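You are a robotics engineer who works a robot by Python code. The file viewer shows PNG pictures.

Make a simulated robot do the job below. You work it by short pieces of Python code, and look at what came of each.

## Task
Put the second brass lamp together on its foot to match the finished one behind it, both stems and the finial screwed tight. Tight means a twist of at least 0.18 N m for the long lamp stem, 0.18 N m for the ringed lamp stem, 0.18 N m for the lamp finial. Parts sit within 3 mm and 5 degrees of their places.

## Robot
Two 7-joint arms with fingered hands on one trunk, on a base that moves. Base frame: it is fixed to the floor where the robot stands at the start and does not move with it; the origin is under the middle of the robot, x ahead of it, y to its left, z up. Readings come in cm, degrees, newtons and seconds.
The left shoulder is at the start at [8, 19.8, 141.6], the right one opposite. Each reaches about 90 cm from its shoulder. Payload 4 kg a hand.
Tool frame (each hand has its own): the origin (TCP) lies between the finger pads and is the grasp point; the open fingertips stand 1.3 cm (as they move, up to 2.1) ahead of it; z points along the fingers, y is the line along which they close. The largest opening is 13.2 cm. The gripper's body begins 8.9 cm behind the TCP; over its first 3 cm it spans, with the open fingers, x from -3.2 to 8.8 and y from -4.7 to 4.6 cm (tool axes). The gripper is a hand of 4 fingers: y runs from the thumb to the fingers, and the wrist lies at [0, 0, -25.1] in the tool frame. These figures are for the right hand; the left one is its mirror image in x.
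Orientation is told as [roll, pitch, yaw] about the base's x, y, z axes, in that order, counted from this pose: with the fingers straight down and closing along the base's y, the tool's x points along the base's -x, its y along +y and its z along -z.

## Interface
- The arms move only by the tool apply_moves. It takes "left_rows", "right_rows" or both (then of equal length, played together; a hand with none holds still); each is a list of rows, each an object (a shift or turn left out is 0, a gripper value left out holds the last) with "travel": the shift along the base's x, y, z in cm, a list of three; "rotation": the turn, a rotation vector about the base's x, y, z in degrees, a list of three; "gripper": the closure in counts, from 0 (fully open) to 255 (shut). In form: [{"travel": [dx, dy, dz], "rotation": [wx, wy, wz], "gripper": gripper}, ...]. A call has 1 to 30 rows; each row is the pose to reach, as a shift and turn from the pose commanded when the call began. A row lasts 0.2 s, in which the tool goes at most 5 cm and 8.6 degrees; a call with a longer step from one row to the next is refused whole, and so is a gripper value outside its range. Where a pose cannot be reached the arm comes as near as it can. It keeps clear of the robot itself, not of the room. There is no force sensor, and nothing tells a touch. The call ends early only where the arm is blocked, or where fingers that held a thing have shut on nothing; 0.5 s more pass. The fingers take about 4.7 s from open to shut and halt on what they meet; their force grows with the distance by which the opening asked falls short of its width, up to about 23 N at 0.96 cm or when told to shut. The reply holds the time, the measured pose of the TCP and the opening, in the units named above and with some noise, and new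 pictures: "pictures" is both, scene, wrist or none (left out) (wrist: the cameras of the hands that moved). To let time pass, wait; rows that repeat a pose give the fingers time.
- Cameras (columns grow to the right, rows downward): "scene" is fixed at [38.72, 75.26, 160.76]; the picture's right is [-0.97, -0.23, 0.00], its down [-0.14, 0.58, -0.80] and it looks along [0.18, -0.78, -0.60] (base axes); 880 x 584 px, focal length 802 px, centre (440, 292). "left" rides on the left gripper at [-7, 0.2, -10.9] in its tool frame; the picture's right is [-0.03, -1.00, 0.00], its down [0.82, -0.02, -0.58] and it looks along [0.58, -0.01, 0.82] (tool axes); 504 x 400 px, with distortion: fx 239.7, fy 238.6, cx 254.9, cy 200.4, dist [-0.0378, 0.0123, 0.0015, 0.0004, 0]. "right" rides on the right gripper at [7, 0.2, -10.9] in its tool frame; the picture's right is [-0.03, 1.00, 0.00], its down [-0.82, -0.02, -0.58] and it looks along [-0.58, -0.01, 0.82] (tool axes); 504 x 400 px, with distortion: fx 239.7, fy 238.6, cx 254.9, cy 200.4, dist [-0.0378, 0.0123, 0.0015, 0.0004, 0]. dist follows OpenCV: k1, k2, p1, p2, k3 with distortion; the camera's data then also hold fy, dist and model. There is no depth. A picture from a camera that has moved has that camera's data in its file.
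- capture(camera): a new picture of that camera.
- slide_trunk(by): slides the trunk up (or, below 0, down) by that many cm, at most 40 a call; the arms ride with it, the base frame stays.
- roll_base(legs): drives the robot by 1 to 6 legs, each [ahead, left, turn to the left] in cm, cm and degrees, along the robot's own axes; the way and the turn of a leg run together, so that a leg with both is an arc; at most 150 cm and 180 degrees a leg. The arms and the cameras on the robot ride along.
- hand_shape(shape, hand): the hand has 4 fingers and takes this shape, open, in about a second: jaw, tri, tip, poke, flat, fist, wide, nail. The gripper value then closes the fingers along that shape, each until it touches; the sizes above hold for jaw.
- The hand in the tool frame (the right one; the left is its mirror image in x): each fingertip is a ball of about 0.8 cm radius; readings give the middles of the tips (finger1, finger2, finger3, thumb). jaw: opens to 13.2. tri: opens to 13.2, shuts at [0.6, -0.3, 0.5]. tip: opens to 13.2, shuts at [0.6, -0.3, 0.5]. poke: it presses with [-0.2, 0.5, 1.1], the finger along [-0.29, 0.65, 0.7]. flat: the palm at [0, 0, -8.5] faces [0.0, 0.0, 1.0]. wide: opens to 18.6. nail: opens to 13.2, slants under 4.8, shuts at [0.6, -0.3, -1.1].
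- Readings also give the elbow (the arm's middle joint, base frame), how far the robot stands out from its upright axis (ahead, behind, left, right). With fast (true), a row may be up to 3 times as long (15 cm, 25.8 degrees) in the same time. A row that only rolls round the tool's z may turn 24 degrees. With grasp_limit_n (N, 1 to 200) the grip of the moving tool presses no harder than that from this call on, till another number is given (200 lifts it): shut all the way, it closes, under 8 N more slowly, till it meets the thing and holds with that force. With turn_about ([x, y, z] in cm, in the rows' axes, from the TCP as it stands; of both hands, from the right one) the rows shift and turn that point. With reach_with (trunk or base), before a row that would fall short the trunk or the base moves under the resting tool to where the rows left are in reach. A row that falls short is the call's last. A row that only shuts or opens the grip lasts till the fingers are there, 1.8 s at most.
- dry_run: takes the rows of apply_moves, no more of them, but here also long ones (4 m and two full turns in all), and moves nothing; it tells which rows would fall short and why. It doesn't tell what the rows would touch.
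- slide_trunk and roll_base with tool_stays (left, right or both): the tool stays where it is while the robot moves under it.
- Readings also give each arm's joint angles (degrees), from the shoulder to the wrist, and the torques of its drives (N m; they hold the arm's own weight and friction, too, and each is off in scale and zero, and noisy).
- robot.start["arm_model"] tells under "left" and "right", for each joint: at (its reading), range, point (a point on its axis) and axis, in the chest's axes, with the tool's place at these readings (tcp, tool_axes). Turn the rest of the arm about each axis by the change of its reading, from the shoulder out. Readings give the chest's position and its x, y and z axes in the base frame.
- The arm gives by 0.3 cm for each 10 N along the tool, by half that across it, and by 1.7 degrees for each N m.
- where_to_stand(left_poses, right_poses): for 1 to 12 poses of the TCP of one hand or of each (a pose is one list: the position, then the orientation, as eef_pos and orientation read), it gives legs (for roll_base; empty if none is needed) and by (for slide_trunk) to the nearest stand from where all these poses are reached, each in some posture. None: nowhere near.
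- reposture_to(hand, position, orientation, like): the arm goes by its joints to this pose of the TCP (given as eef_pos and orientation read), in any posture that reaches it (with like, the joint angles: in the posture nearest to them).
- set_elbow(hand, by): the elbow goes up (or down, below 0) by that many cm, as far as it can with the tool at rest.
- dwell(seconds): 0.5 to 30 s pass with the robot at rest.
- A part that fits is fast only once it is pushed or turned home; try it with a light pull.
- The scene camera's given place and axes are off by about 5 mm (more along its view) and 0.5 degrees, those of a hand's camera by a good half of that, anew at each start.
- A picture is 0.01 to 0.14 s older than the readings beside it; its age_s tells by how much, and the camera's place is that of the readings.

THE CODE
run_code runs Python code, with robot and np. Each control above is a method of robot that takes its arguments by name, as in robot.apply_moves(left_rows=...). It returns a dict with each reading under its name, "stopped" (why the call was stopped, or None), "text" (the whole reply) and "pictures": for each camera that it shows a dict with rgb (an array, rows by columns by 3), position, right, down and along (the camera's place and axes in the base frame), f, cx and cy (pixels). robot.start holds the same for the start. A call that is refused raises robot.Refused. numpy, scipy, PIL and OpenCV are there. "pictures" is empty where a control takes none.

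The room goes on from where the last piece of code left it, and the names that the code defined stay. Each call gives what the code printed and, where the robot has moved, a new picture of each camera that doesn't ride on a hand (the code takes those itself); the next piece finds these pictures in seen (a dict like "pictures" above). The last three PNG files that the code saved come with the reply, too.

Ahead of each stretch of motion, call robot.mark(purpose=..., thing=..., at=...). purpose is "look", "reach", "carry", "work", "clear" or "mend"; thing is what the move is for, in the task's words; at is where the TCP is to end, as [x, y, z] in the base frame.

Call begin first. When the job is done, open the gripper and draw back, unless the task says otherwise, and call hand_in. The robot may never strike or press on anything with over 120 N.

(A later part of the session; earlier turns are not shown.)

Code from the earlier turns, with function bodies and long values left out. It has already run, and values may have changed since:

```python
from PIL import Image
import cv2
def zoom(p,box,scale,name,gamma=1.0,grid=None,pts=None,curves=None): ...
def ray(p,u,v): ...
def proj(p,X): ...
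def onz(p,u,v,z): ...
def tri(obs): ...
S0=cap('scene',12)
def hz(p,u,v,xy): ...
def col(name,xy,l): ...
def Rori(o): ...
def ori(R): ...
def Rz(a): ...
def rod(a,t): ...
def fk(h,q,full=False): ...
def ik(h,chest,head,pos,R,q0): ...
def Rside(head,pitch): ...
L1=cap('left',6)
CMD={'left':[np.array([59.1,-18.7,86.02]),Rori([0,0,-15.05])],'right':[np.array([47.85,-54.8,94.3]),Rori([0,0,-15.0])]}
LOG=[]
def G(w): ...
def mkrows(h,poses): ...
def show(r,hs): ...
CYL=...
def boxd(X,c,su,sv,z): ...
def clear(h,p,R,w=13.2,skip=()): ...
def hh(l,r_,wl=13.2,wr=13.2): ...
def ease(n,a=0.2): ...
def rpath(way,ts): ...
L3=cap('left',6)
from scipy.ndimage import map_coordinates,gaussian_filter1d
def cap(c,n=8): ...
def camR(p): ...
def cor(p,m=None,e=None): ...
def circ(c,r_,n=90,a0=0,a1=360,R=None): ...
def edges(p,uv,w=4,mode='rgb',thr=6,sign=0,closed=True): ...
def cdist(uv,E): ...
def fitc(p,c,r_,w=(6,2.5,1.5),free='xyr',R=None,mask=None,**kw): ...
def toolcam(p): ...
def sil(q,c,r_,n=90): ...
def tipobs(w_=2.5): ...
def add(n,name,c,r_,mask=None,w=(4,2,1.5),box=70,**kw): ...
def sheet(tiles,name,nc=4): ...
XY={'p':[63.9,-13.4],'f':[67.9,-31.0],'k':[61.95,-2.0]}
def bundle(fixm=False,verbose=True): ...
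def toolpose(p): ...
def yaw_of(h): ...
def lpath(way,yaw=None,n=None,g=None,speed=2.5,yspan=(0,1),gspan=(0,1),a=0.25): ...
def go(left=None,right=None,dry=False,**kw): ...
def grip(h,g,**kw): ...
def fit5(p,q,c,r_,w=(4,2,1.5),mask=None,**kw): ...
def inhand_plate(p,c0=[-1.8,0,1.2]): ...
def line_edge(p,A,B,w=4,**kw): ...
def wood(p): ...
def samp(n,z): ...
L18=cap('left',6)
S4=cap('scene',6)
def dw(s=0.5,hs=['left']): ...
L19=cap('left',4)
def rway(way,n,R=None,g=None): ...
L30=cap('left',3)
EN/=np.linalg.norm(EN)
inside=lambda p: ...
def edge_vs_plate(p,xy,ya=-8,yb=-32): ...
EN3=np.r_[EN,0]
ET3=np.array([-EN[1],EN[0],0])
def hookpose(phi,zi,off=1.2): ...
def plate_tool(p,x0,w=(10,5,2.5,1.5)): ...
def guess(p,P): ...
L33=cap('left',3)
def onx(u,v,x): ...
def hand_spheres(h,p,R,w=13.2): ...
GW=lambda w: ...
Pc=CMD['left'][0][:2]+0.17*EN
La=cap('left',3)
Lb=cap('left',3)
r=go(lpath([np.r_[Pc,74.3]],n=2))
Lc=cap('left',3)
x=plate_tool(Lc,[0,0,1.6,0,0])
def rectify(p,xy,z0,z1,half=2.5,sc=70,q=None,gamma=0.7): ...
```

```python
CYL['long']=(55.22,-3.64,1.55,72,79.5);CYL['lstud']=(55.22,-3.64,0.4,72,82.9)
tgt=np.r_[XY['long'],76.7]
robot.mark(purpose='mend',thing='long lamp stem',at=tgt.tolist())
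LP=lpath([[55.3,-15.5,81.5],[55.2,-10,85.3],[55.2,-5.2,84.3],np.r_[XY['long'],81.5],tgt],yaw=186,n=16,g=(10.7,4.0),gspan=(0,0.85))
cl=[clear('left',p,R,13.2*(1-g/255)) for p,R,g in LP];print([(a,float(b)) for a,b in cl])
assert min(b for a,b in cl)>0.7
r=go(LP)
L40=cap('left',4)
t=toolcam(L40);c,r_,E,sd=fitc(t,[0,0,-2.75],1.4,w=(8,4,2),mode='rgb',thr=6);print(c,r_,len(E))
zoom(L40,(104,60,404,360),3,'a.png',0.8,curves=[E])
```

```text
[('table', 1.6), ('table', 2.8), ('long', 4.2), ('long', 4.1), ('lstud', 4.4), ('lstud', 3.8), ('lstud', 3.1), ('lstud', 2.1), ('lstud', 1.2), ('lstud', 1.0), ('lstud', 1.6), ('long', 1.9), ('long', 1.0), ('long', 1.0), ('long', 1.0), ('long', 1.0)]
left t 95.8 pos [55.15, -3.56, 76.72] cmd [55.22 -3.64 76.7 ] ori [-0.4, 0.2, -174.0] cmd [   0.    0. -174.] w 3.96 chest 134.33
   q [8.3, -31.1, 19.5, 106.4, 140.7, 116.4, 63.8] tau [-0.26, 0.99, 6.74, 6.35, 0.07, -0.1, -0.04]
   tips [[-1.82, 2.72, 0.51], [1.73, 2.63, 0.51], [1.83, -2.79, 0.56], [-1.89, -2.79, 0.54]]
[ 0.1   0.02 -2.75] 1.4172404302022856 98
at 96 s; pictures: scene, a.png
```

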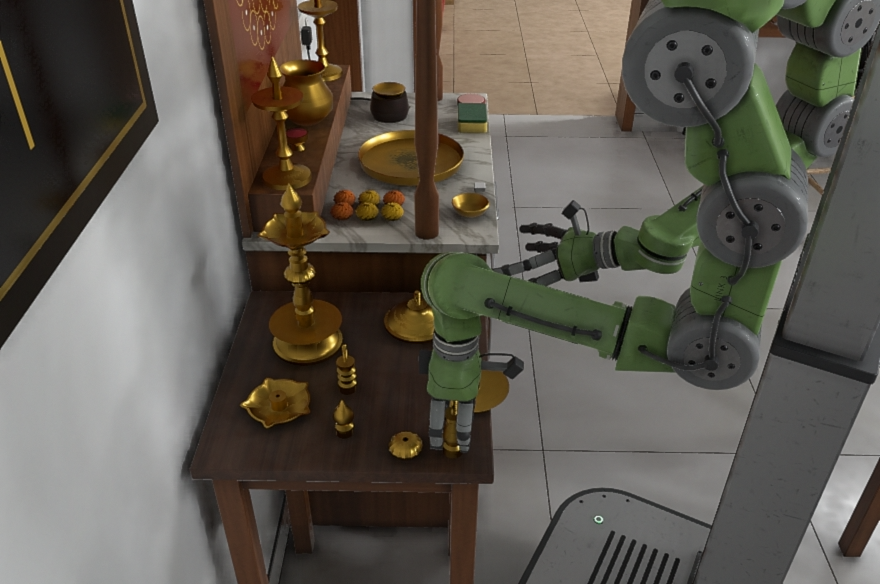

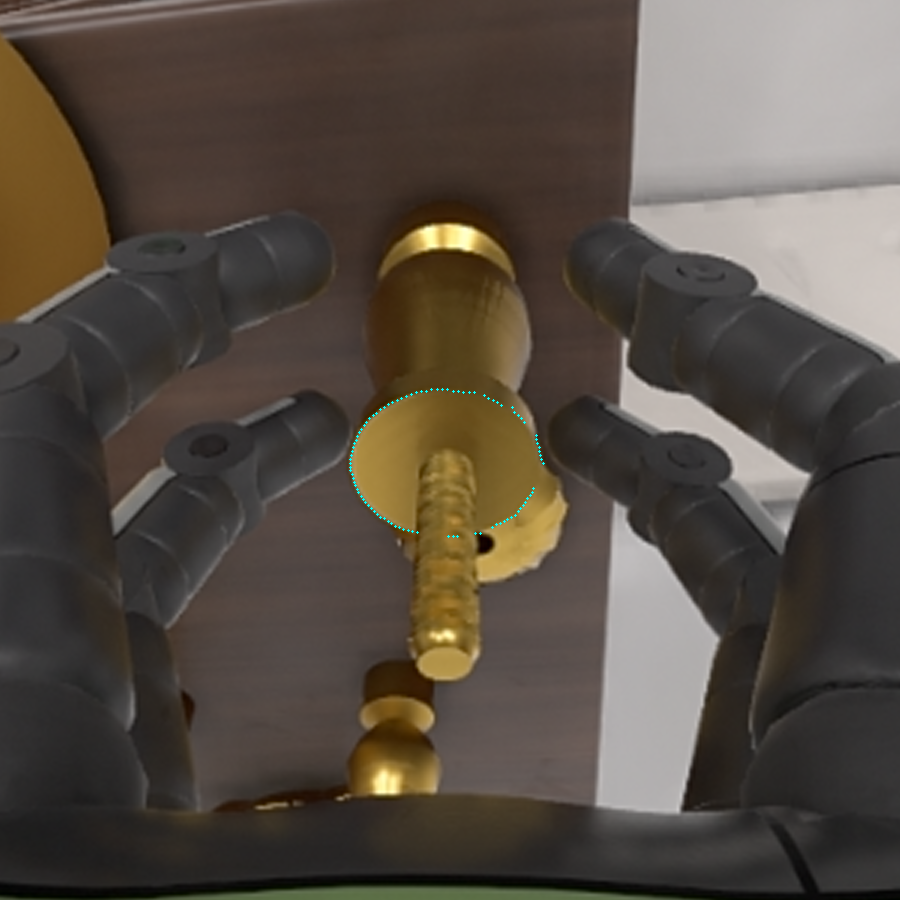

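```python
def collar(p,z0,r_=1.42,c0=(0,0),w=(10,5,2.5,1.5)):
    c,r_,E,sd=fitc(toolcam(p),[*c0,z0],r_,w=w,mode='rgb',thr=6,free='xyz');print('collar',c,len(E),round(sd,2));return c,E
r=grip('left',255,grasp_limit_n=12)
L41=cap('left',3);c,E1=collar(L41,-2.75)
r=go(lpath([CMD['left'][0]+[0,0,1.0]],n=2))
L42=cap('left',3);c,E2=collar(L42,c[2]+0.3)
r=dw(0.5)
L43=cap('left',3);c,E3=collar(L43,c[2]+0.1)
Image.fromarray(np.hstack([zoom(p,(180,100,330,310),3,None,0.7,curves=[E]) for p,E in ((L41,E1),(L42,E2),(L43,E3))])).save('a.png')
```

```text
left t 97.8 pos [55.16, -3.57, 76.74] cmd [55.22 -3.64 76.7 ] ori [-0.3, 0.3, -173.9] cmd [   0.    0. -174.] w 0.6 chest 134.33
   q [8.4, -31.2, 19.5, 106.5, 140.8, 116.3, 63.9] tau [-0.18, 1.5, 6.53, 6.02, -0.07, -0.1, -0.09]
   tips [[-1.76, 1.06, 0.49], [1.81, 0.79, 0.37], [1.85, -0.88, 0.52], [-1.84, -0.81, 0.39]]
collar [ 0.1   0.01 -2.71] 103 0.21
left t 98.7 pos [55.23, -3.57, 77.66] cmd [55.22 -3.64 77.7 ] ori [-0.3, 0.3, -174.0] cmd [   0.    0. -174.] w 0.66 chest 134.33
   q [8.2, -31.9, 20.8, 107.7, 139.4, 118.8, 62.6] tau [-0.61, 1.31, 8.08, 7.61, -0.14, 0.02, -0.11]
   tips [[-1.84, 1.0, 0.39], [1.81, 0.79, 0.37], [1.85, -0.88, 0.52], [-1.88, -0.74, 0.35]]
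collar [ 0.14  0.01 -2.66] 110 0.25
left t 99.2 pos [55.22, -3.57, 77.65] cmd [55.22 -3.64 77.7 ] ori [-0.3, 0.2, -174.0] cmd [   0.    0. -174.] w 0.72 chest 134.52
   q [8.2, -31.8, 20.8, 107.6, 139.4, 118.8, 62.6] tau [-0.22, 2.14, 7.81, 7.34, -0.03, -0.01, -0.06]
   tips [[-1.84, 1.0, 0.39], [1.81, 0.79, 0.37], [1.85, -0.88, 0.52], [-1.88, -0.74, 0.35]]
collar [ 0.18  0.05 -2.65] 109 0.27
at 99 s; pictures: scene, a.png
```

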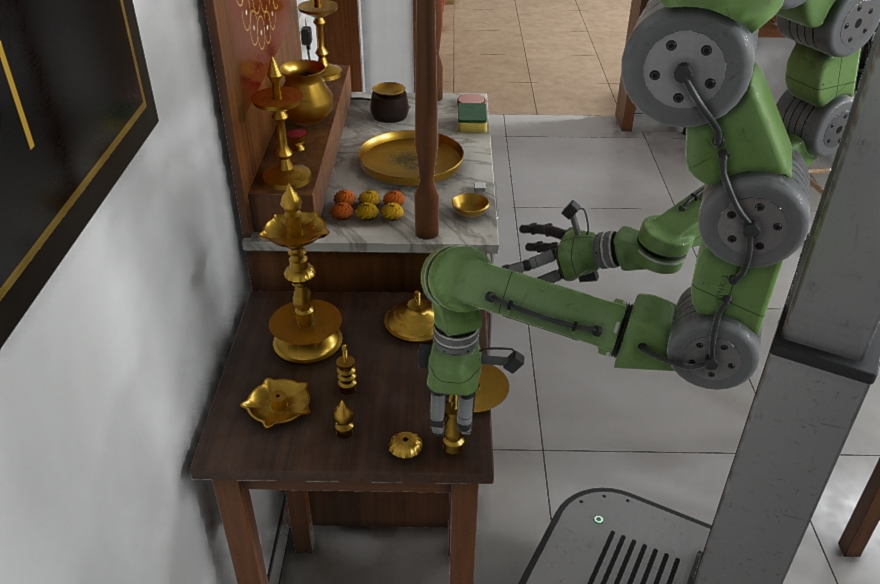

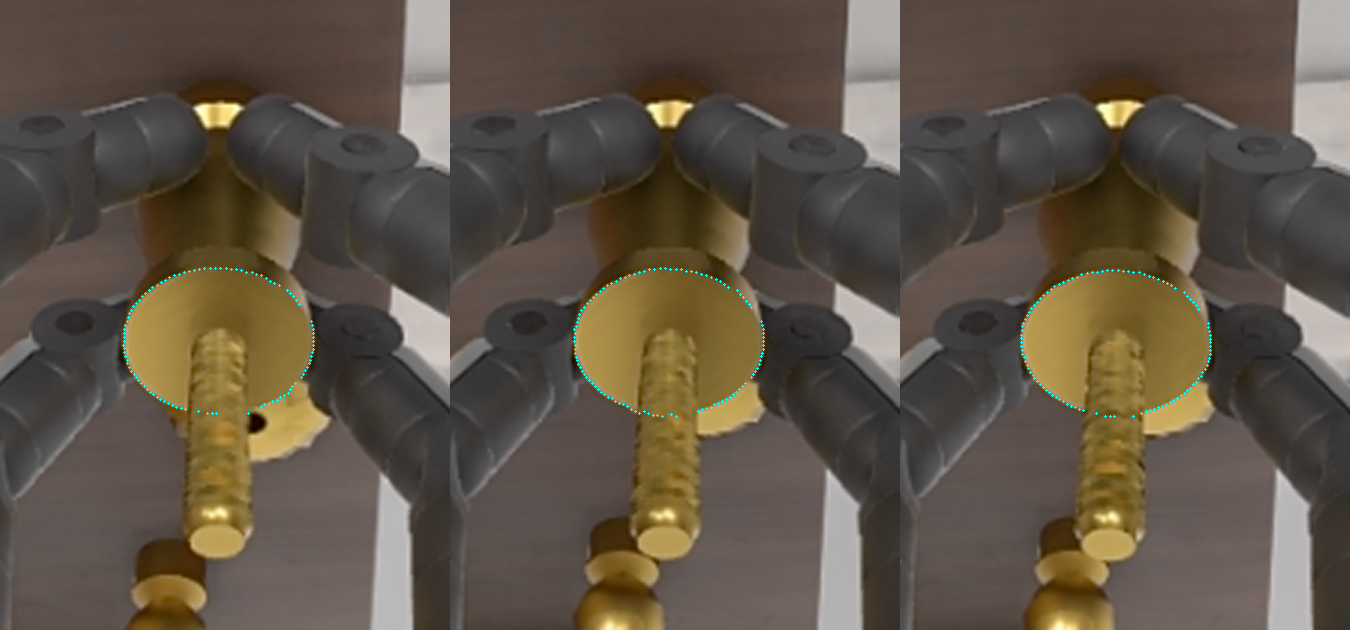

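```python
tgt=np.array([65.0,-9.5,76.68])
robot.mark(purpose='mend',thing='long lamp stem',at=tgt.tolist())
LP=lpath([[59,-7.2,77.8],[65,-9.5,77.3]],n=6)+[(tgt+[0,0,z],CMD['left'][1],None) for z in (0.25,0)]
r=go(LP)
L44=cap('left',3);c,E=collar(L44,-2.65)
zoom(L44,(154,80,354,330),4,'a.png',0.8,curves=[E])
S5=cap('scene',4);zoom(S5,(365,340,445,430),9,'b.png',0.7,curves=[proj(cor(S5),circ([65,-9.5,71.98],1.39,30))])
```

```text
left t 101.0 pos [65.12, -9.48, 76.95] cmd [65.   -9.5  76.68] ori [-0.1, 0.2, -174.0] cmd [   0.    0. -174.] w 0.72 chest 134.53
   q [0.3, -12.0, 19.2, 89.9, 139.2, 119.7, 70.0] tau [-0.46, 6.77, 10.35, 7.38, -0.06, 0.09, -0.09]
   tips [[-1.84, 1.0, 0.39], [1.81, 0.79, 0.37], [1.85, -0.88, 0.52], [-1.88, -0.74, 0.35]]
collar [ 0.17  0.05 -2.67] 108 0.24
at 101 s; pictures: scene, a.png, b.png
```

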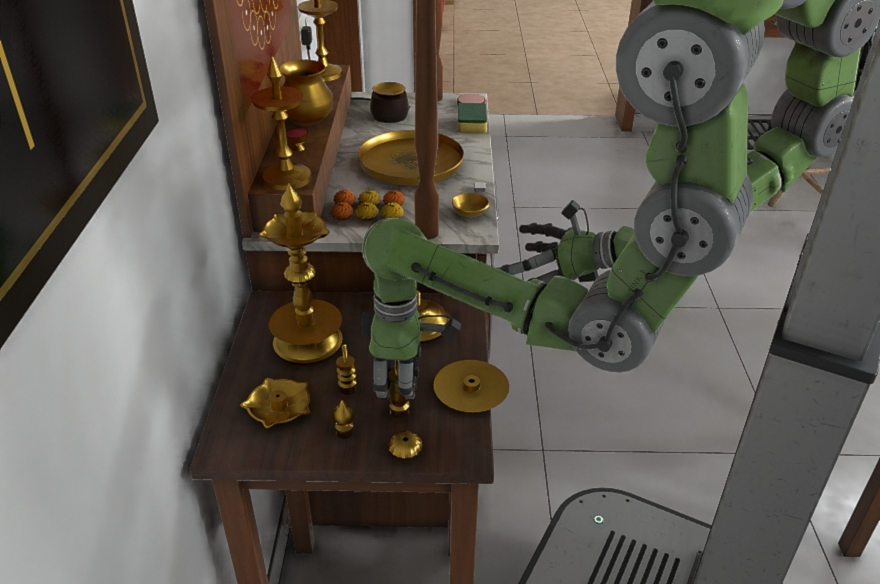

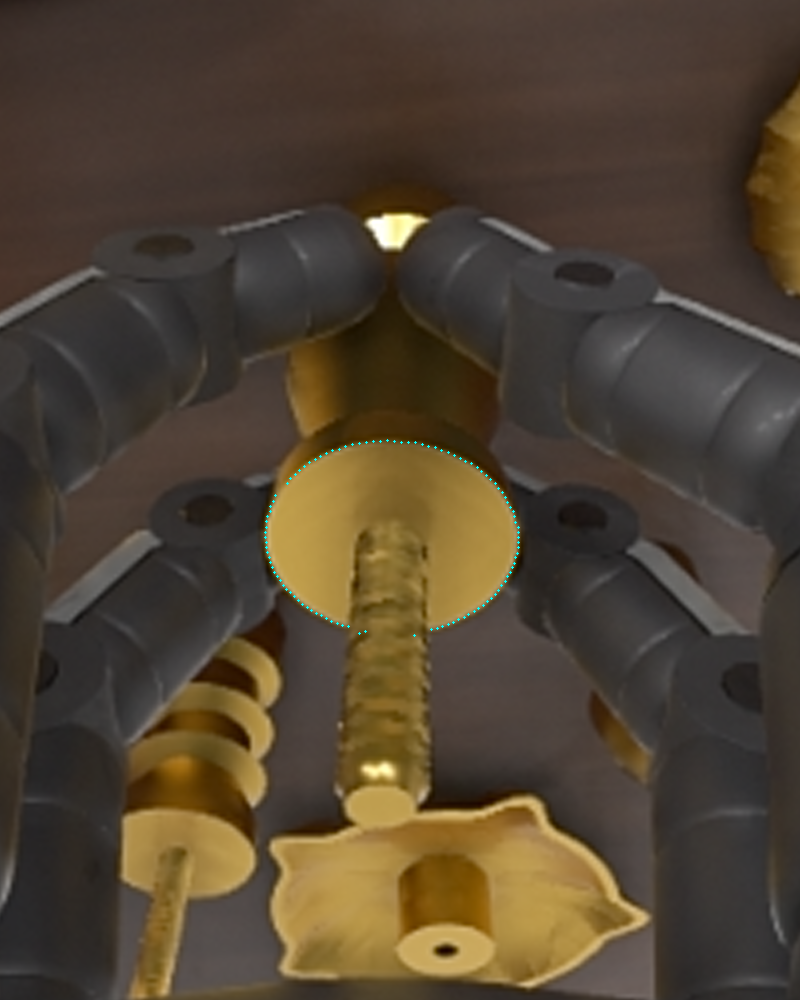

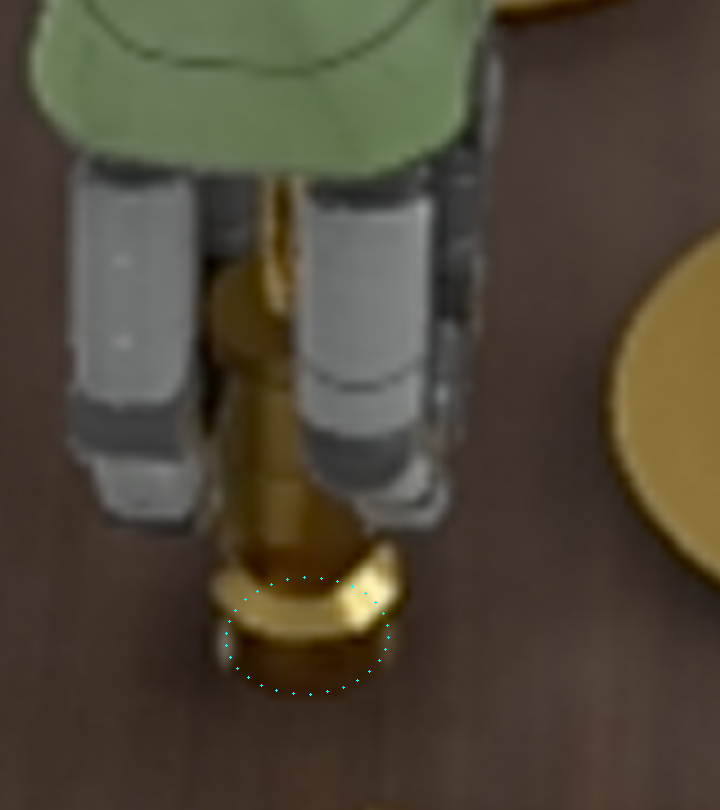

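```python
Rl=CMD['left'][1];p=np.array([65.0,-9.5,76.5])
r=go([(p,Rl,None),(p,Rl,G(3.6))])
L45=cap('left',3);c,E=collar(L45,-2.8)
a,R=toolpose(L45);XY['long']=(a+R@c)[:2];print(XY['long'])
CYL['long']=(*XY['long'],1.55,72,79.5);CYL['lstud']=(*XY['long'],0.4,72,82.9)
for n,p_,(xa,xb) in (('L40',L40,(53,80)),('L44',L44,(60,80)),('L1',L1,(55,68))):
    f=lambda x:np.array([x,-0.3+(x-48.7)*0.226,71.98])
    E=line_edge(p_,f(xa),f(xb),w=8,mode='l',thr=15);X=np.array([onz(cor(p_),u,v,71.98) for u,v in E]);print(n,np.percentile((X[:,:2]-[52.26,-16])@ET3[:2],[20,50,80]))
Pc=np.array([55.3,-17.08]);tgt=np.r_[Pc,74.6]
robot.mark(purpose='mend',thing='lamp drip plate',at=tgt.tolist())
LP=lpath([[65,-9.5,81.5],[64,-10.6,85],[59,-14.5,85],[55.8,-16.8,81],tgt],yaw=196,n=18,g=(3.9,12.6),gspan=(0,0.9),yspan=(0.3,1))
cl=[clear('left',p,R,13.2*(1-g/255)) for p,R,g in LP];print([(a,float(b)) for a,b in cl],min(hh(l_,CMD['right'],12.6) for l_ in LP))
assert min(b for a,b in cl)>0.6
r=go(LP)
L46=cap('left',3);x=plate_tool(L46,[0,0,2,0,0])
```

```text
left t 102.3 pos [65.17, -9.47, 76.43] cmd [65.  -9.5 76.5] ori [-0.1, 0.3, -174.0] cmd [   0.    0. -174.] w 3.77 chest 134.52
   q [0.4, -11.8, 18.8, 89.5, 139.7, 118.7, 70.4] tau [-0.34, 5.98, 8.65, 6.46, -0.06, 0.0, -0.08]
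   tips [[-1.81, 2.73, 0.45], [1.83, 2.61, 0.45], [1.75, -2.59, 0.49], [-1.85, -2.62, 0.44]]
collar [ 0.06 -0.01 -3.  ] 113 0.16
[65.18 -9.42]
L40 [15.69 15.7  15.74]
L44 [15.57 15.58 16.31]
L1 [15.46 15.47 15.48]
[('long', 0.9), ('long', 1.0), ('long', 1.2), ('long', 1.6), ('lstud', 2.7), ('lstud', 2.6), ('lstud', 2.3), ('lstud', 2.3), ('lstud', 3.3), ('lstud', 4.6), ('lstud', 5.8), ('long', 6.4), ('long', 6.8), ('table', 5.8), ('table', 4.2), ('table', 2.8), ('table', 1.8), ('table', 1.2)] 5.1
left t 106.3 pos [55.32, -16.91, 74.63] cmd [ 55.3  -17.08  74.6 ] ori [0.1, 0.0, -164.4] cmd [   0.    0. -164.] w 12.67 chest 134.52
   q [-20.3, -18.2, 12.1, 99.6, 142.2, 114.5, 103.2] tau [-0.52, 4.11, 7.28, 5.94, 0.05, -0.06, -0.02]
   tips [[-1.83, 7.09, 0.56], [1.83, 7.09, 0.62], [1.81, -7.13, 0.56], [-1.75, -7.09, 0.59]]
plate in tool [-0.12  0.14  1.82  0.03 -0.17] inl 155 world [ 55.33 -17.09  72.57] tilt [0.21 0.  ]
at 106 s; pictures: scene
```

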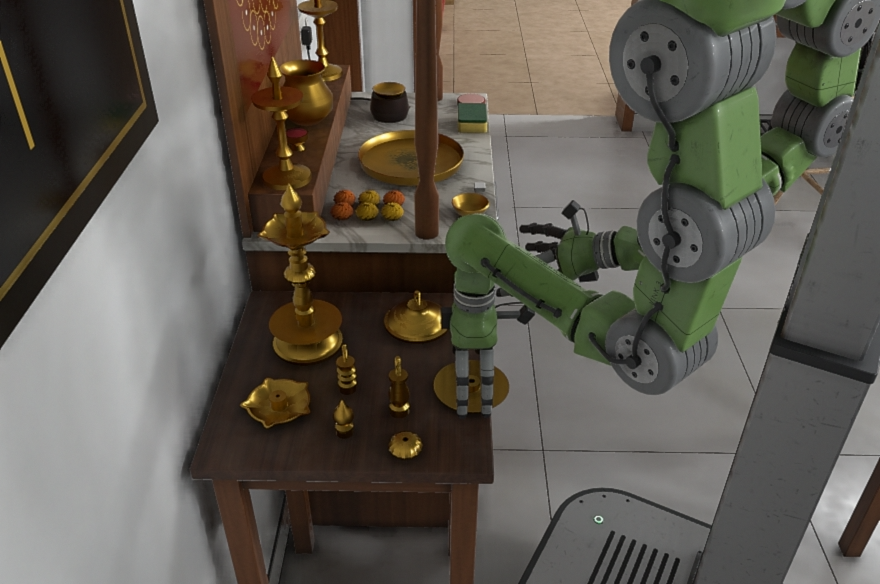

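```python
CORN=np.array([52.26,-16])+15.6*ET3[:2]
ins2=lambda p:np.array([(np.array(p)[:2]-CORN)@EN,-(np.array(p)[:2]-CORN)@ET3[:2]])
Pend=CORN+1.75*EN-1.75*ET3[:2];P0=np.array([55.24,-17.2]);d=(Pend-P0);Ld=np.linalg.norm(d);d/=Ld;print(Pend,Ld,np.degrees(np.arctan2(d[1],d[0])))
Rl=CMD['left'][1]
rows=[(np.r_[P0,z],Rl,None) for z in (74.2,73.6,73.35)]+[(np.r_[P0+d*s,73.35],Rl,None) for s in 0.5+ease(14,0.25)*(Ld-3+0.1)]
go(rows+[(np.r_[Pend+d*0.6,73.35],Rl,None),(np.r_[Pend,73.35],Rori([0,0,147.7]),None),(np.r_[Pend,70.8],Rori([0,0,147.7]),None),(np.r_[Pend,79],Rori([0,0,147.7]),None)],dry=True)
robot.mark(purpose='mend',thing='lamp drip plate',at=[*Pend,73.35])
r=go(rows)
L47=cap('left',3);x=plate_tool(L47,[0,0.6,0.7,0,0]);a,R=toolpose(L47);print(ins2(a+R@x[:3]))
zoom(L47,(0,0,504,400),2,'a.png',0.8,curves=[proj(cor(L47),np.r_[CORN,71.98]+np.linspace(0,25,26)[:,None]*v) for v in (EN3,-ET3)])
```

```text
[50.91 -2.1 ] 15.702758195166604 105.99196585438776
left hand would fall short: row 18, 19, 20, 21 (row 18: the arm would meet the robot's body; short by 2.2 cm and 0.0 degrees; no clear posture reaches the last pose from here; it does with the base 7.1 cm ahead and 7.1 to the left; it does with the tool turned by [13.0, -8.0, 0.0] degrees about the base axes; with reach_with the robot looks for a place from which the rows are in reach)
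left fingertips at the last pose, as now bent (base frame): [[45.7, -7.1, 78.5], [48.7, -9.0, 78.4], [56.3, 3.0, 78.4], [53.3, 4.9, 78.4]]
left t 110.6 pos [51.61, -4.34, 73.35] cmd [51.58 -4.41 73.35] ori [0.4, 0.0, -164.3] cmd [   0.    0. -164.] w 12.64 chest 134.67
   q [5.6, -32.4, 11.2, 108.6, 146.9, 105.6, 81.7] tau [-0.23, -1.0, 5.24, 5.51, -0.36, 0.04, -0.02]
   tips [[-1.73, 7.06, 0.56], [1.85, 7.05, 0.55], [1.82, -7.16, 0.51], [-1.75, -7.09, 0.59]]
plate in tool [ 0.2   0.74  0.66  0.09 -0.07] inl 150 world [51.88 -4.87 72.61] tilt [0.01 0.19]
[2.08 4.66]
at 111 s; pictures: scene, a.png
```

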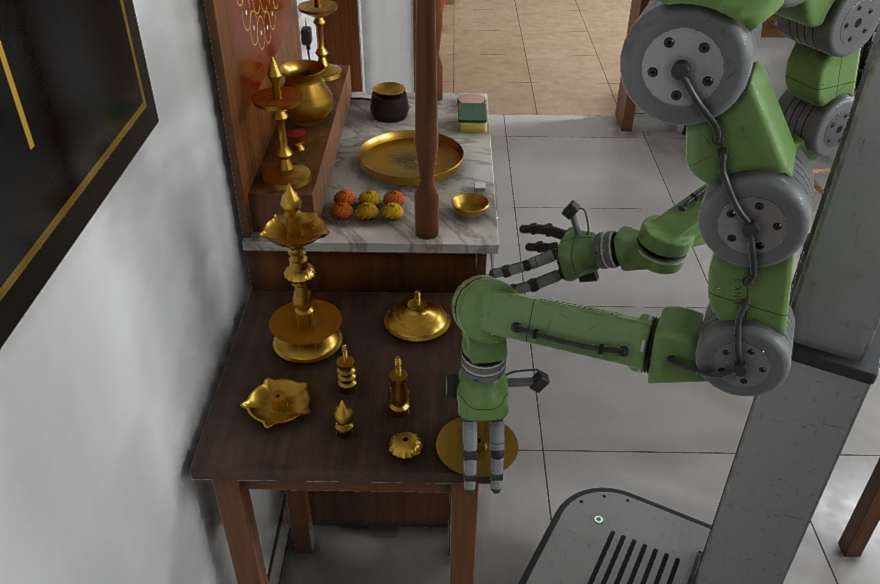

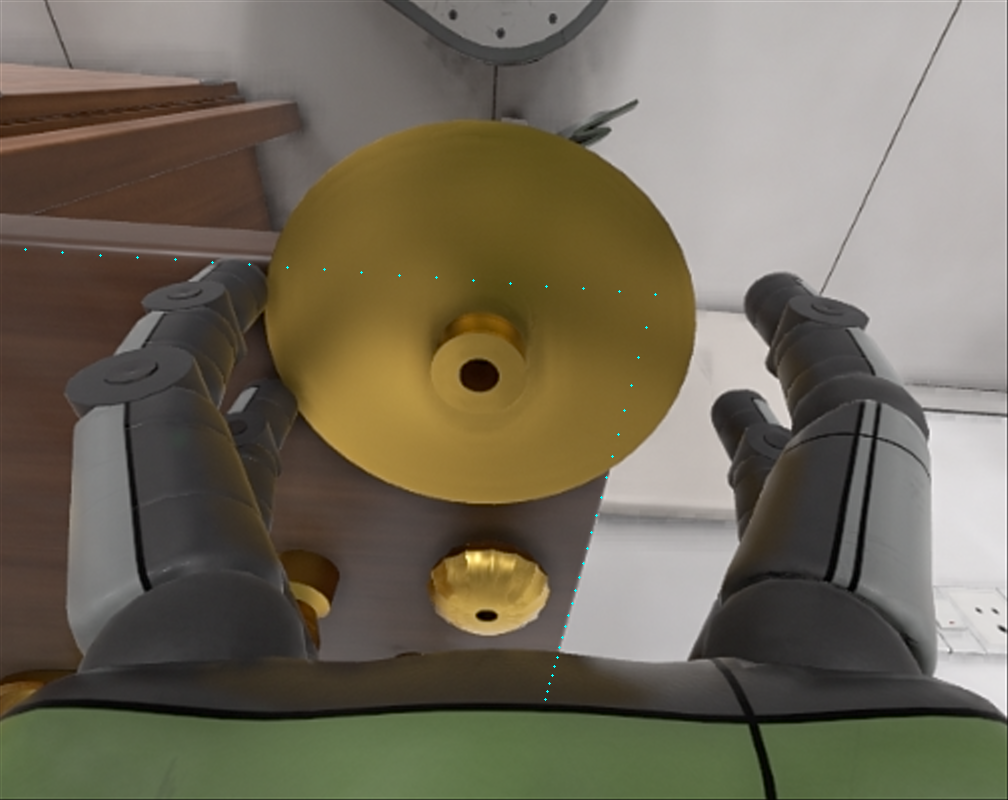

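```python
r=robot.roll_base(legs=[[-4.5,0,0]],tool_stays='both');LOG.append((r,None));show(r,['left','right']);print(r['robot x, y, heading'],r['chest position'])
L48=cap('left',3);x=plate_tool(L48,[0,0.6,0.7,0,0]);a,R=toolpose(L48);print(ins2(a+R@x[:3]),a,ori(R))
go([(np.r_[Pend+d*0.6,73.35],Rl,None),(np.r_[Pend,73.35],Rori([0,0,147.7]),None),(np.r_[Pend,70.8],Rori([0,0,147.7]),None),(np.r_[Pend,76],Rori([0,0,147.7]),None)],dry=True)
```

```text
left t 112.4 pos [51.59, -4.35, 73.37] cmd [51.58 -4.41 73.35] ori [0.1, 0.0, -164.2] cmd [   0.    0. -164.] w 12.57 chest 134.68
   q [4.4, -25.3, 12.4, 102.7, 145.1, 108.9, 81.2] tau [0.12, 1.21, 6.5, 6.29, -0.07, -0.07, -0.11]
   tips [[-1.83, 7.07, 0.48], [1.83, 6.97, 0.51], [1.82, -7.16, 0.51], [-1.75, -7.09, 0.59]]
right t 112.4 pos [52.41, -37.86, 83.55] cmd [ 52.5 -38.   83.5] ori [0.0, 68.4, 169.9] cmd [  0.  68. 170.] w 13.16 chest 134.68
   q [-36.7, -51.7, 31.7, 89.0, 88.3, 34.3, -4.0] tau [1.24, -2.85, 4.66, 7.54, -0.54, -0.12, -0.23]
   tips [[1.85, 7.38, 0.6], [-1.84, 7.42, 0.44], [-1.81, -7.33, 0.45], [1.77, -7.43, 0.49]]
[15.99, -17.18, -15.0] [16.0, -16.97, 134.68]
plate in tool [ 0.16  0.58  0.67 -0.03 -0.18] inl 156 world [51.78 -4.74 72.62] tilt [0.14 0.21]
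[2.02 4.51] [51.48 -4.22 73.3 ] [   0.14   -0.01 -164.3 ]
every row is in reach
left fingertips at the last pose, as now bent (base frame): [[45.5, -7.0, 75.6], [48.6, -8.9, 75.6], [56.2, 3.0, 75.5], [53.2, 5.0, 75.4]]
at 112 s; pictures: scene
```

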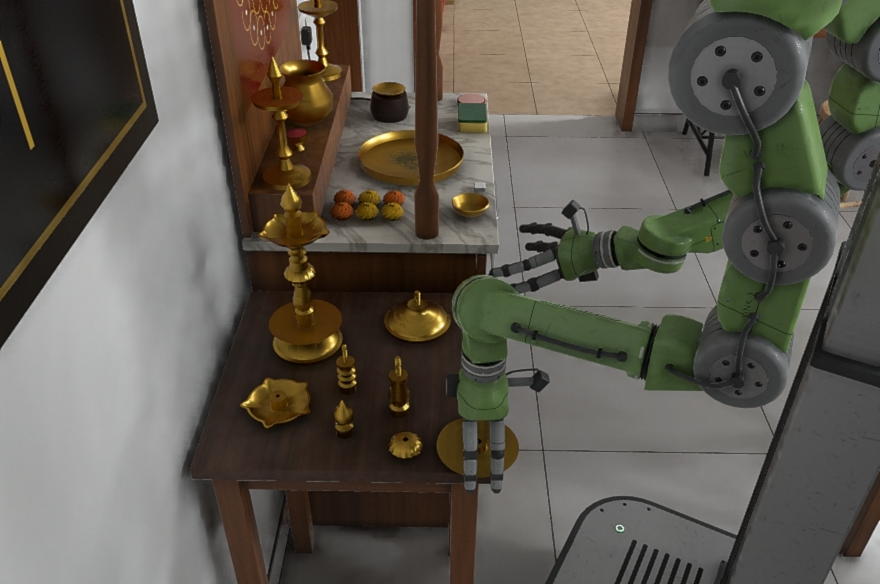

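```python
p0=CMD['left'][0].copy();dv=-0.4*EN3+2.85*ET3
rows=[(p0+dv*s,Rl,None) for s in ease(6,0.3)];rows.append(rows[-1])
pc=p0+dv+Rl@[0.16,0.7,0]+[-0.05,0.1,0.15]
rows+=[(rows[-1][0]*0.3+pc*0.7,Rori([0,0,194]),None)]+[(pc,Rori([0,0,y]),None) for y in (188,172,156,147.7)]
r=go(rows)
L49=cap('left',3);x=plate_tool(L49,[0,0,0.8,0,0]);a,R=toolpose(L49);print(ins2(a+R@x[:3]))
zoom(L49,(0,0,504,400),2,'a.png',0.8,curves=[proj(cor(L49),np.r_[CORN,71.98]+np.linspace(0,25,26)[:,None]*v) for v in (EN3,-ET3)])
print([ins2(a+R@np.array(t)) for t in r['left_fingertips']])
```

```text
left t 115.1 pos [50.91, -2.12, 73.7] cmd [50.85 -2.25 73.5 ] ori [0.3, 0.0, 147.3] cmd [  0.    0.  147.7] w 12.61 chest 134.56
   q [9.7, -28.6, 15.6, 102.3, 145.3, 108.8, 27.6] tau [-0.39, 1.36, 6.75, 6.4, -0.07, -0.01, 0.0]
   tips [[-1.83, 7.07, 0.48], [1.8, 7.15, 0.59], [1.82, -7.16, 0.51], [-1.75, -7.09, 0.59]]
plate in tool [ 0.28  0.05  0.93  0.25 -0.14] inl 155 world [51.06 -2.18 72.56] tilt [-0.   -0.11]
[1.88 1.86]
[array([-4.6 ,  5.27]), array([-2.11,  7.92]), array([ 8.1 , -2.11]), array([ 5.55, -4.6 ])]
at 115 s; pictures: scene, a.png
```

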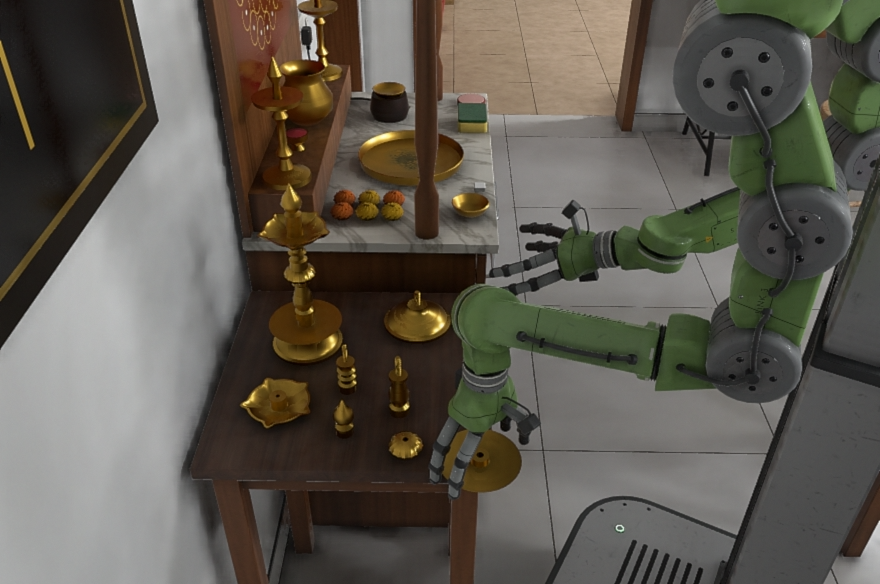

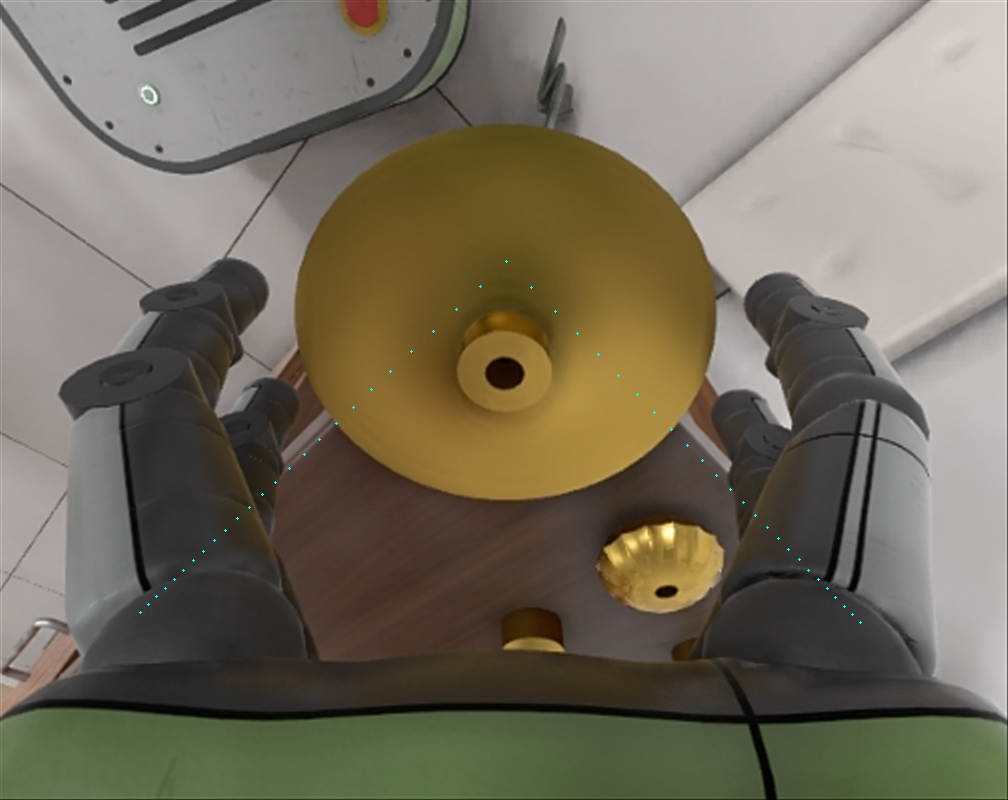

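```python
Rl=CMD['left'][1];tgt=CMD['left'][0]+Rl@[0.28,0.05,0];tgt[2]=71.05
robot.mark(purpose='reach',thing='lamp drip plate',at=tgt.tolist())
r=go(lpath([tgt],n=5))
L50=cap('left',3);x=plate_tool(L50,[0,0,-1.5,0,0])
assert np.hypot(*x[:2])<0.25
r=grip('left',255,grasp_limit_n=12)
L51=cap('left',3);x=plate_tool(L51,x)
zoom(L51,(0,0,504,400),2,'a.png',0.8)
```

```text
left t 116.4 pos [51.04, -2.18, 71.21] cmd [51.06 -2.44 71.05] ori [0.4, -0.1, 147.6] cmd [  0.    0.  147.7] w 12.61 chest 134.56
   q [9.5, -26.2, 13.1, 98.4, 147.9, 103.3, 30.7] tau [0.03, 1.88, 6.32, 5.82, 0.0, -0.13, -0.05]
   tips [[-1.83, 7.07, 0.48], [1.8, 7.15, 0.59], [1.82, -7.16, 0.51], [-1.75, -7.09, 0.59]]
plate in tool [ 0.08  0.1  -1.51  0.34 -0.06] inl 157 world [51.05 -2.31 72.58] tilt [-0.02 -0.11]
left t 118.2 pos [51.09, -2.16, 71.16] cmd [51.06 -2.44 71.05] ori [0.3, 0.1, 147.7] cmd [  0.    0.  147.7] w 10.11 chest 134.71
   q [9.6, -26.1, 13.0, 98.4, 148.0, 103.2, 30.9] tau [-1.31, 1.71, 6.64, 6.14, 0.51, 0.09, -0.19]
   tips [[-1.75, 5.53, 0.48], [1.83, 5.78, 0.53], [1.81, -5.51, 0.5], [-1.91, -6.12, 0.42]]
plate in tool [ 0.1   0.08 -1.54  0.29 -0.06] inl 136 world [51.1  -2.25 72.61] tilt [-0.06  0.03]
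at 118 s; pictures: scene, a.png
```

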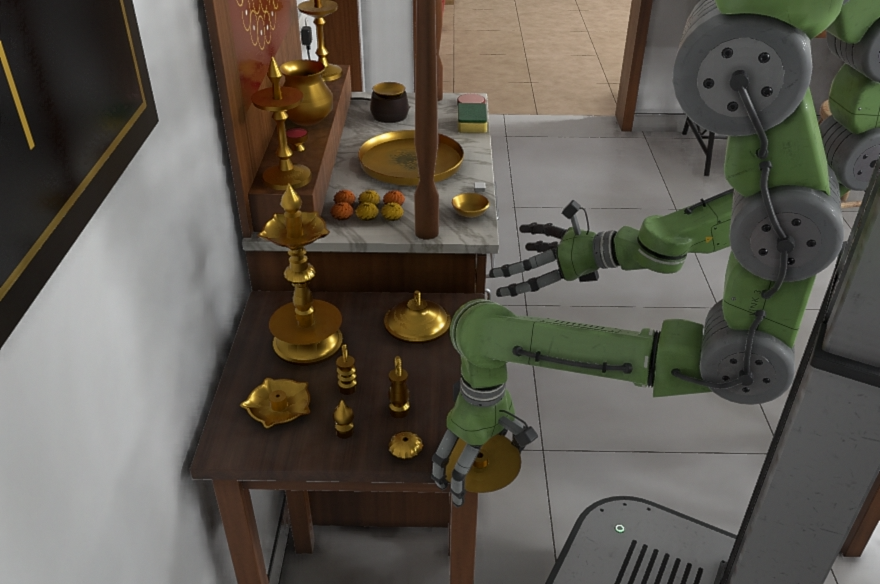

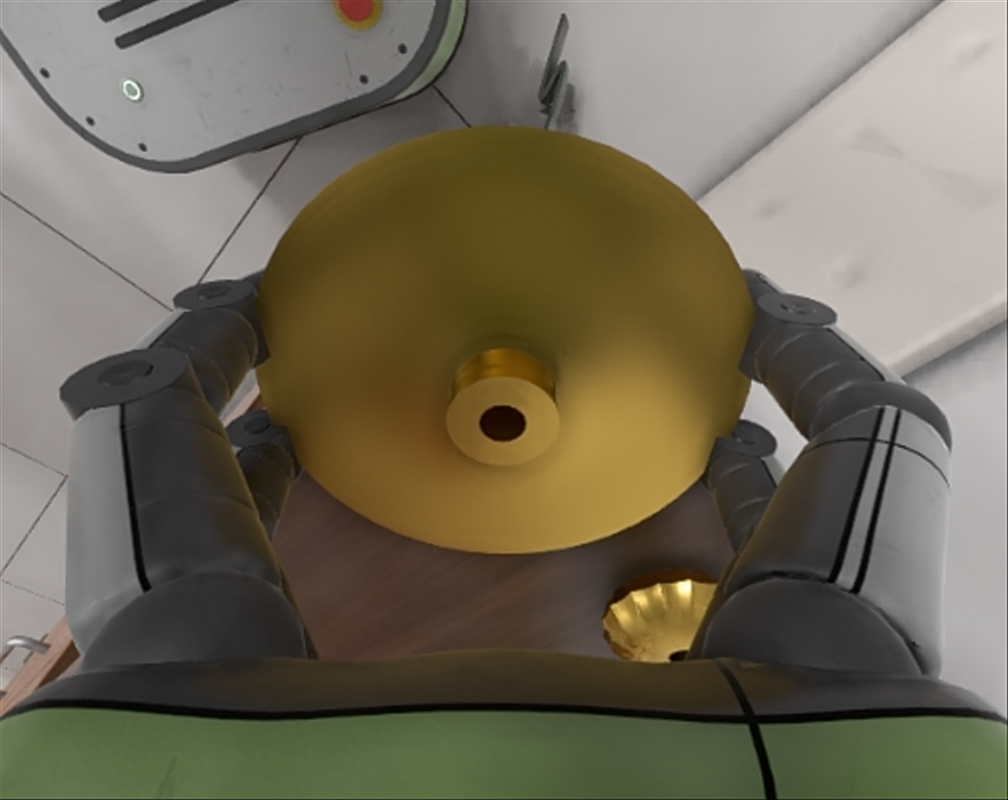

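```python
robot.mark(purpose='carry',thing='lamp drip plate',at=[*XY['f'],75.4])
r=go(lpath([CMD['left'][0]+[0,0,0.8]],n=3),grasp_limit_n=15)
L52=cap('left',3);x=plate_tool(L52,x)
zoom(L52,(0,0,504,400),2,'a.png',0.8)
```

```text
left t 119.3 pos [50.9, -2.13, 71.85] cmd [51.06 -2.44 71.85] ori [0.4, -0.2, 147.7] cmd [  0.    0.  147.7] w 9.96 chest 134.7
   q [9.7, -26.8, 13.7, 99.4, 147.2, 104.8, 30.1] tau [-0.45, 3.84, 8.37, 7.47, 0.79, 0.14, -0.34]
   tips [[-1.78, 5.51, 0.5], [1.83, 5.78, 0.53], [1.8, -5.42, 0.54], [-1.88, -6.06, 0.55]]
plate in tool [ 0.11  0.06 -1.45 -0.2   1.13] inl 135 world [51.   -2.18 73.1 ] tilt [-0.53  0.95]
at 119 s; pictures: scene, a.png
```

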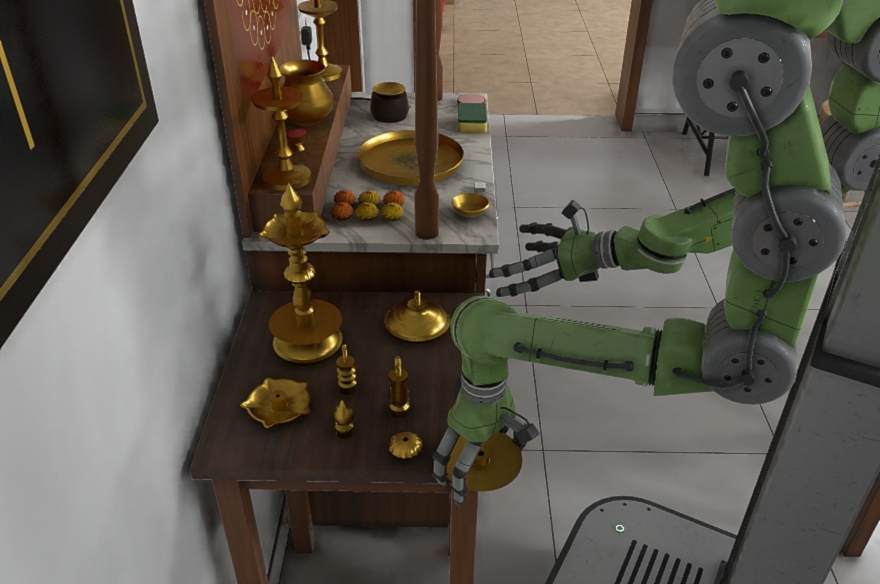

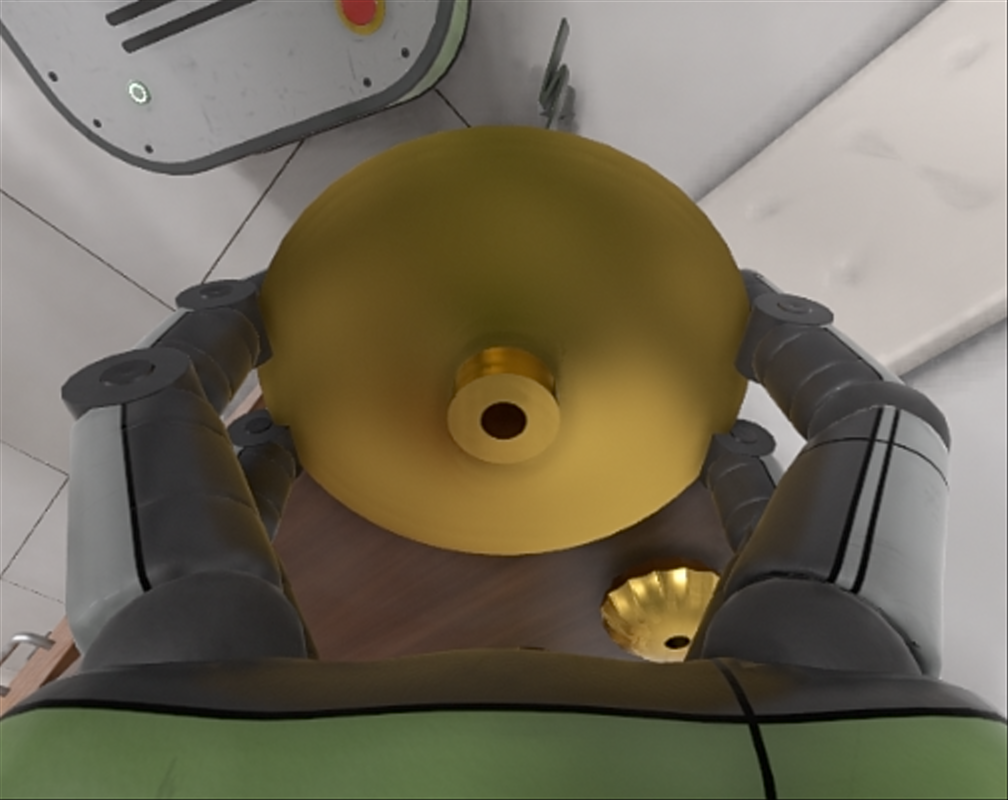

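```python
r=go(lpath([CMD['left'][0]+0.35*ET3-0.2*EN3+[0,0,0.3]],n=3))
L53=cap('left',3);x=plate_tool(L53,x)
r=dw(0.7)
L54=cap('left',3);x=plate_tool(L54,x)
```

```text
left t 120.4 pos [50.76, -2.07, 72.16] cmd [50.79 -2.14 72.15] ori [0.2, 0.0, 147.6] cmd [  0.    0.  147.7] w 9.93 chest 134.7
   q [9.8, -27.5, 14.2, 100.3, 146.9, 105.5, 29.5] tau [-1.1, 3.39, 8.3, 7.23, 0.5, 0.11, -0.2]
   tips [[-1.78, 5.51, 0.5], [1.83, 5.78, 0.53], [1.8, -5.42, 0.54], [-1.88, -6.06, 0.55]]
plate in tool [ 0.11  0.07 -1.45 -0.2   1.14] inl 136 world [50.9  -2.16 73.59] tilt [-0.67  0.97]
left t 121.1 pos [50.77, -2.07, 72.16] cmd [50.79 -2.14 72.15] ori [0.2, 0.0, 147.7] cmd [  0.    0.  147.7] w 9.93 chest 134.71
   q [9.8, -27.4, 14.2, 100.3, 146.9, 105.6, 29.6] tau [-1.08, 3.2, 8.18, 7.56, 0.51, -0.03, -0.22]
   tips [[-1.78, 5.51, 0.5], [1.83, 5.78, 0.53], [1.8, -5.42, 0.54], [-1.88, -6.06, 0.55]]
plate in tool [ 0.11  0.07 -1.45 -0.21  1.12] inl 136 world [50.92 -2.16 73.59] tilt [-0.64  0.99]
at 121 s; pictures: scene
```

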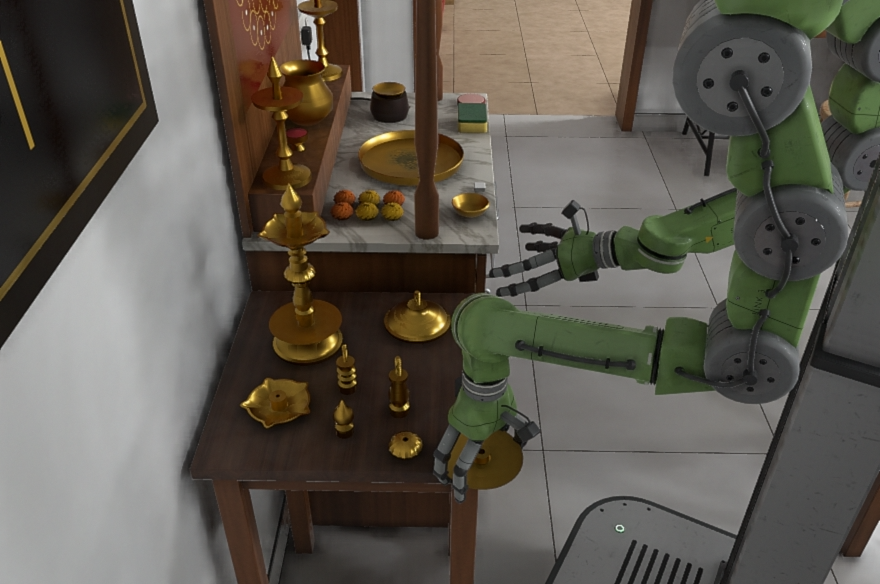

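```python
R12=cap('right',6)
r=go(lpath([CMD['left'][0]+0.15*ET3+[0,0,1.6]],n=4))
L55=cap('left',3);x=plate_tool(L55,x)
assert abs(x[2]+1.45)<0.2 and abs(x[0]-0.11)<0.15
Rl=CMD['left'][1];tgt=np.r_[XY['f'],78.7]-Rl@[x[0],x[1],0]
LP=lpath([[53,-5,76],[56,-12,77.8],[60.5,-22,78.7],tgt],n=20)
cl=[clear('left',p,R,10) for p,R,g in LP];print([(a,float(b)) for a,b in cl],min(hh(l_,CMD['right'],10) for l_ in LP))
go(LP,dry=True)
zoom(R12,(0,0,504,400),2,'a.png',0.8)
```

```text
left t 122.4 pos [50.71, -1.76, 73.77] cmd [50.76 -2.   73.75] ori [0.2, 0.1, 147.5] cmd [  0.    0.  147.7] w 9.98 chest 134.71
   q [10.5, -28.9, 15.8, 102.5, 145.2, 108.9, 27.0] tau [-0.68, 2.61, 7.49, 6.57, -0.1, 0.05, -0.05]
   tips [[-1.82, 5.6, 0.51], [1.83, 5.78, 0.53], [1.79, -5.28, 0.56], [-1.94, -6.03, 0.59]]
plate in tool [ 0.1   0.1  -1.43 -0.27  1.19] inl 134 world [50.8  -1.82 75.1 ] tilt [-0.82  1.13]
[('table', 0.7), ('table', 1.3), ('table', 2.0), ('knop', 1.4), ('knop', 1.4), ('knop', 2.1), ('long', 3.0), ('long', 1.5), ('long', 0.8), ('long', 1.3), ('long', 2.6), ('long', 3.6), ('long', 4.7), ('dome', 4.2), ('dome', 3.2), ('dome', 2.7), ('dome', 2.5), ('dome', 2.6), ('dome', 2.8), ('counter', 2.7)] 1.9
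every row is in reach
left fingertips at the last pose, as now bent (base frame): [[63.2, -34.4, 78.3], [66.1, -36.5, 78.2], [72.1, -27.2, 78.1], [69.4, -24.6, 78.1]]
at 122 s; pictures: scene, a.png
```

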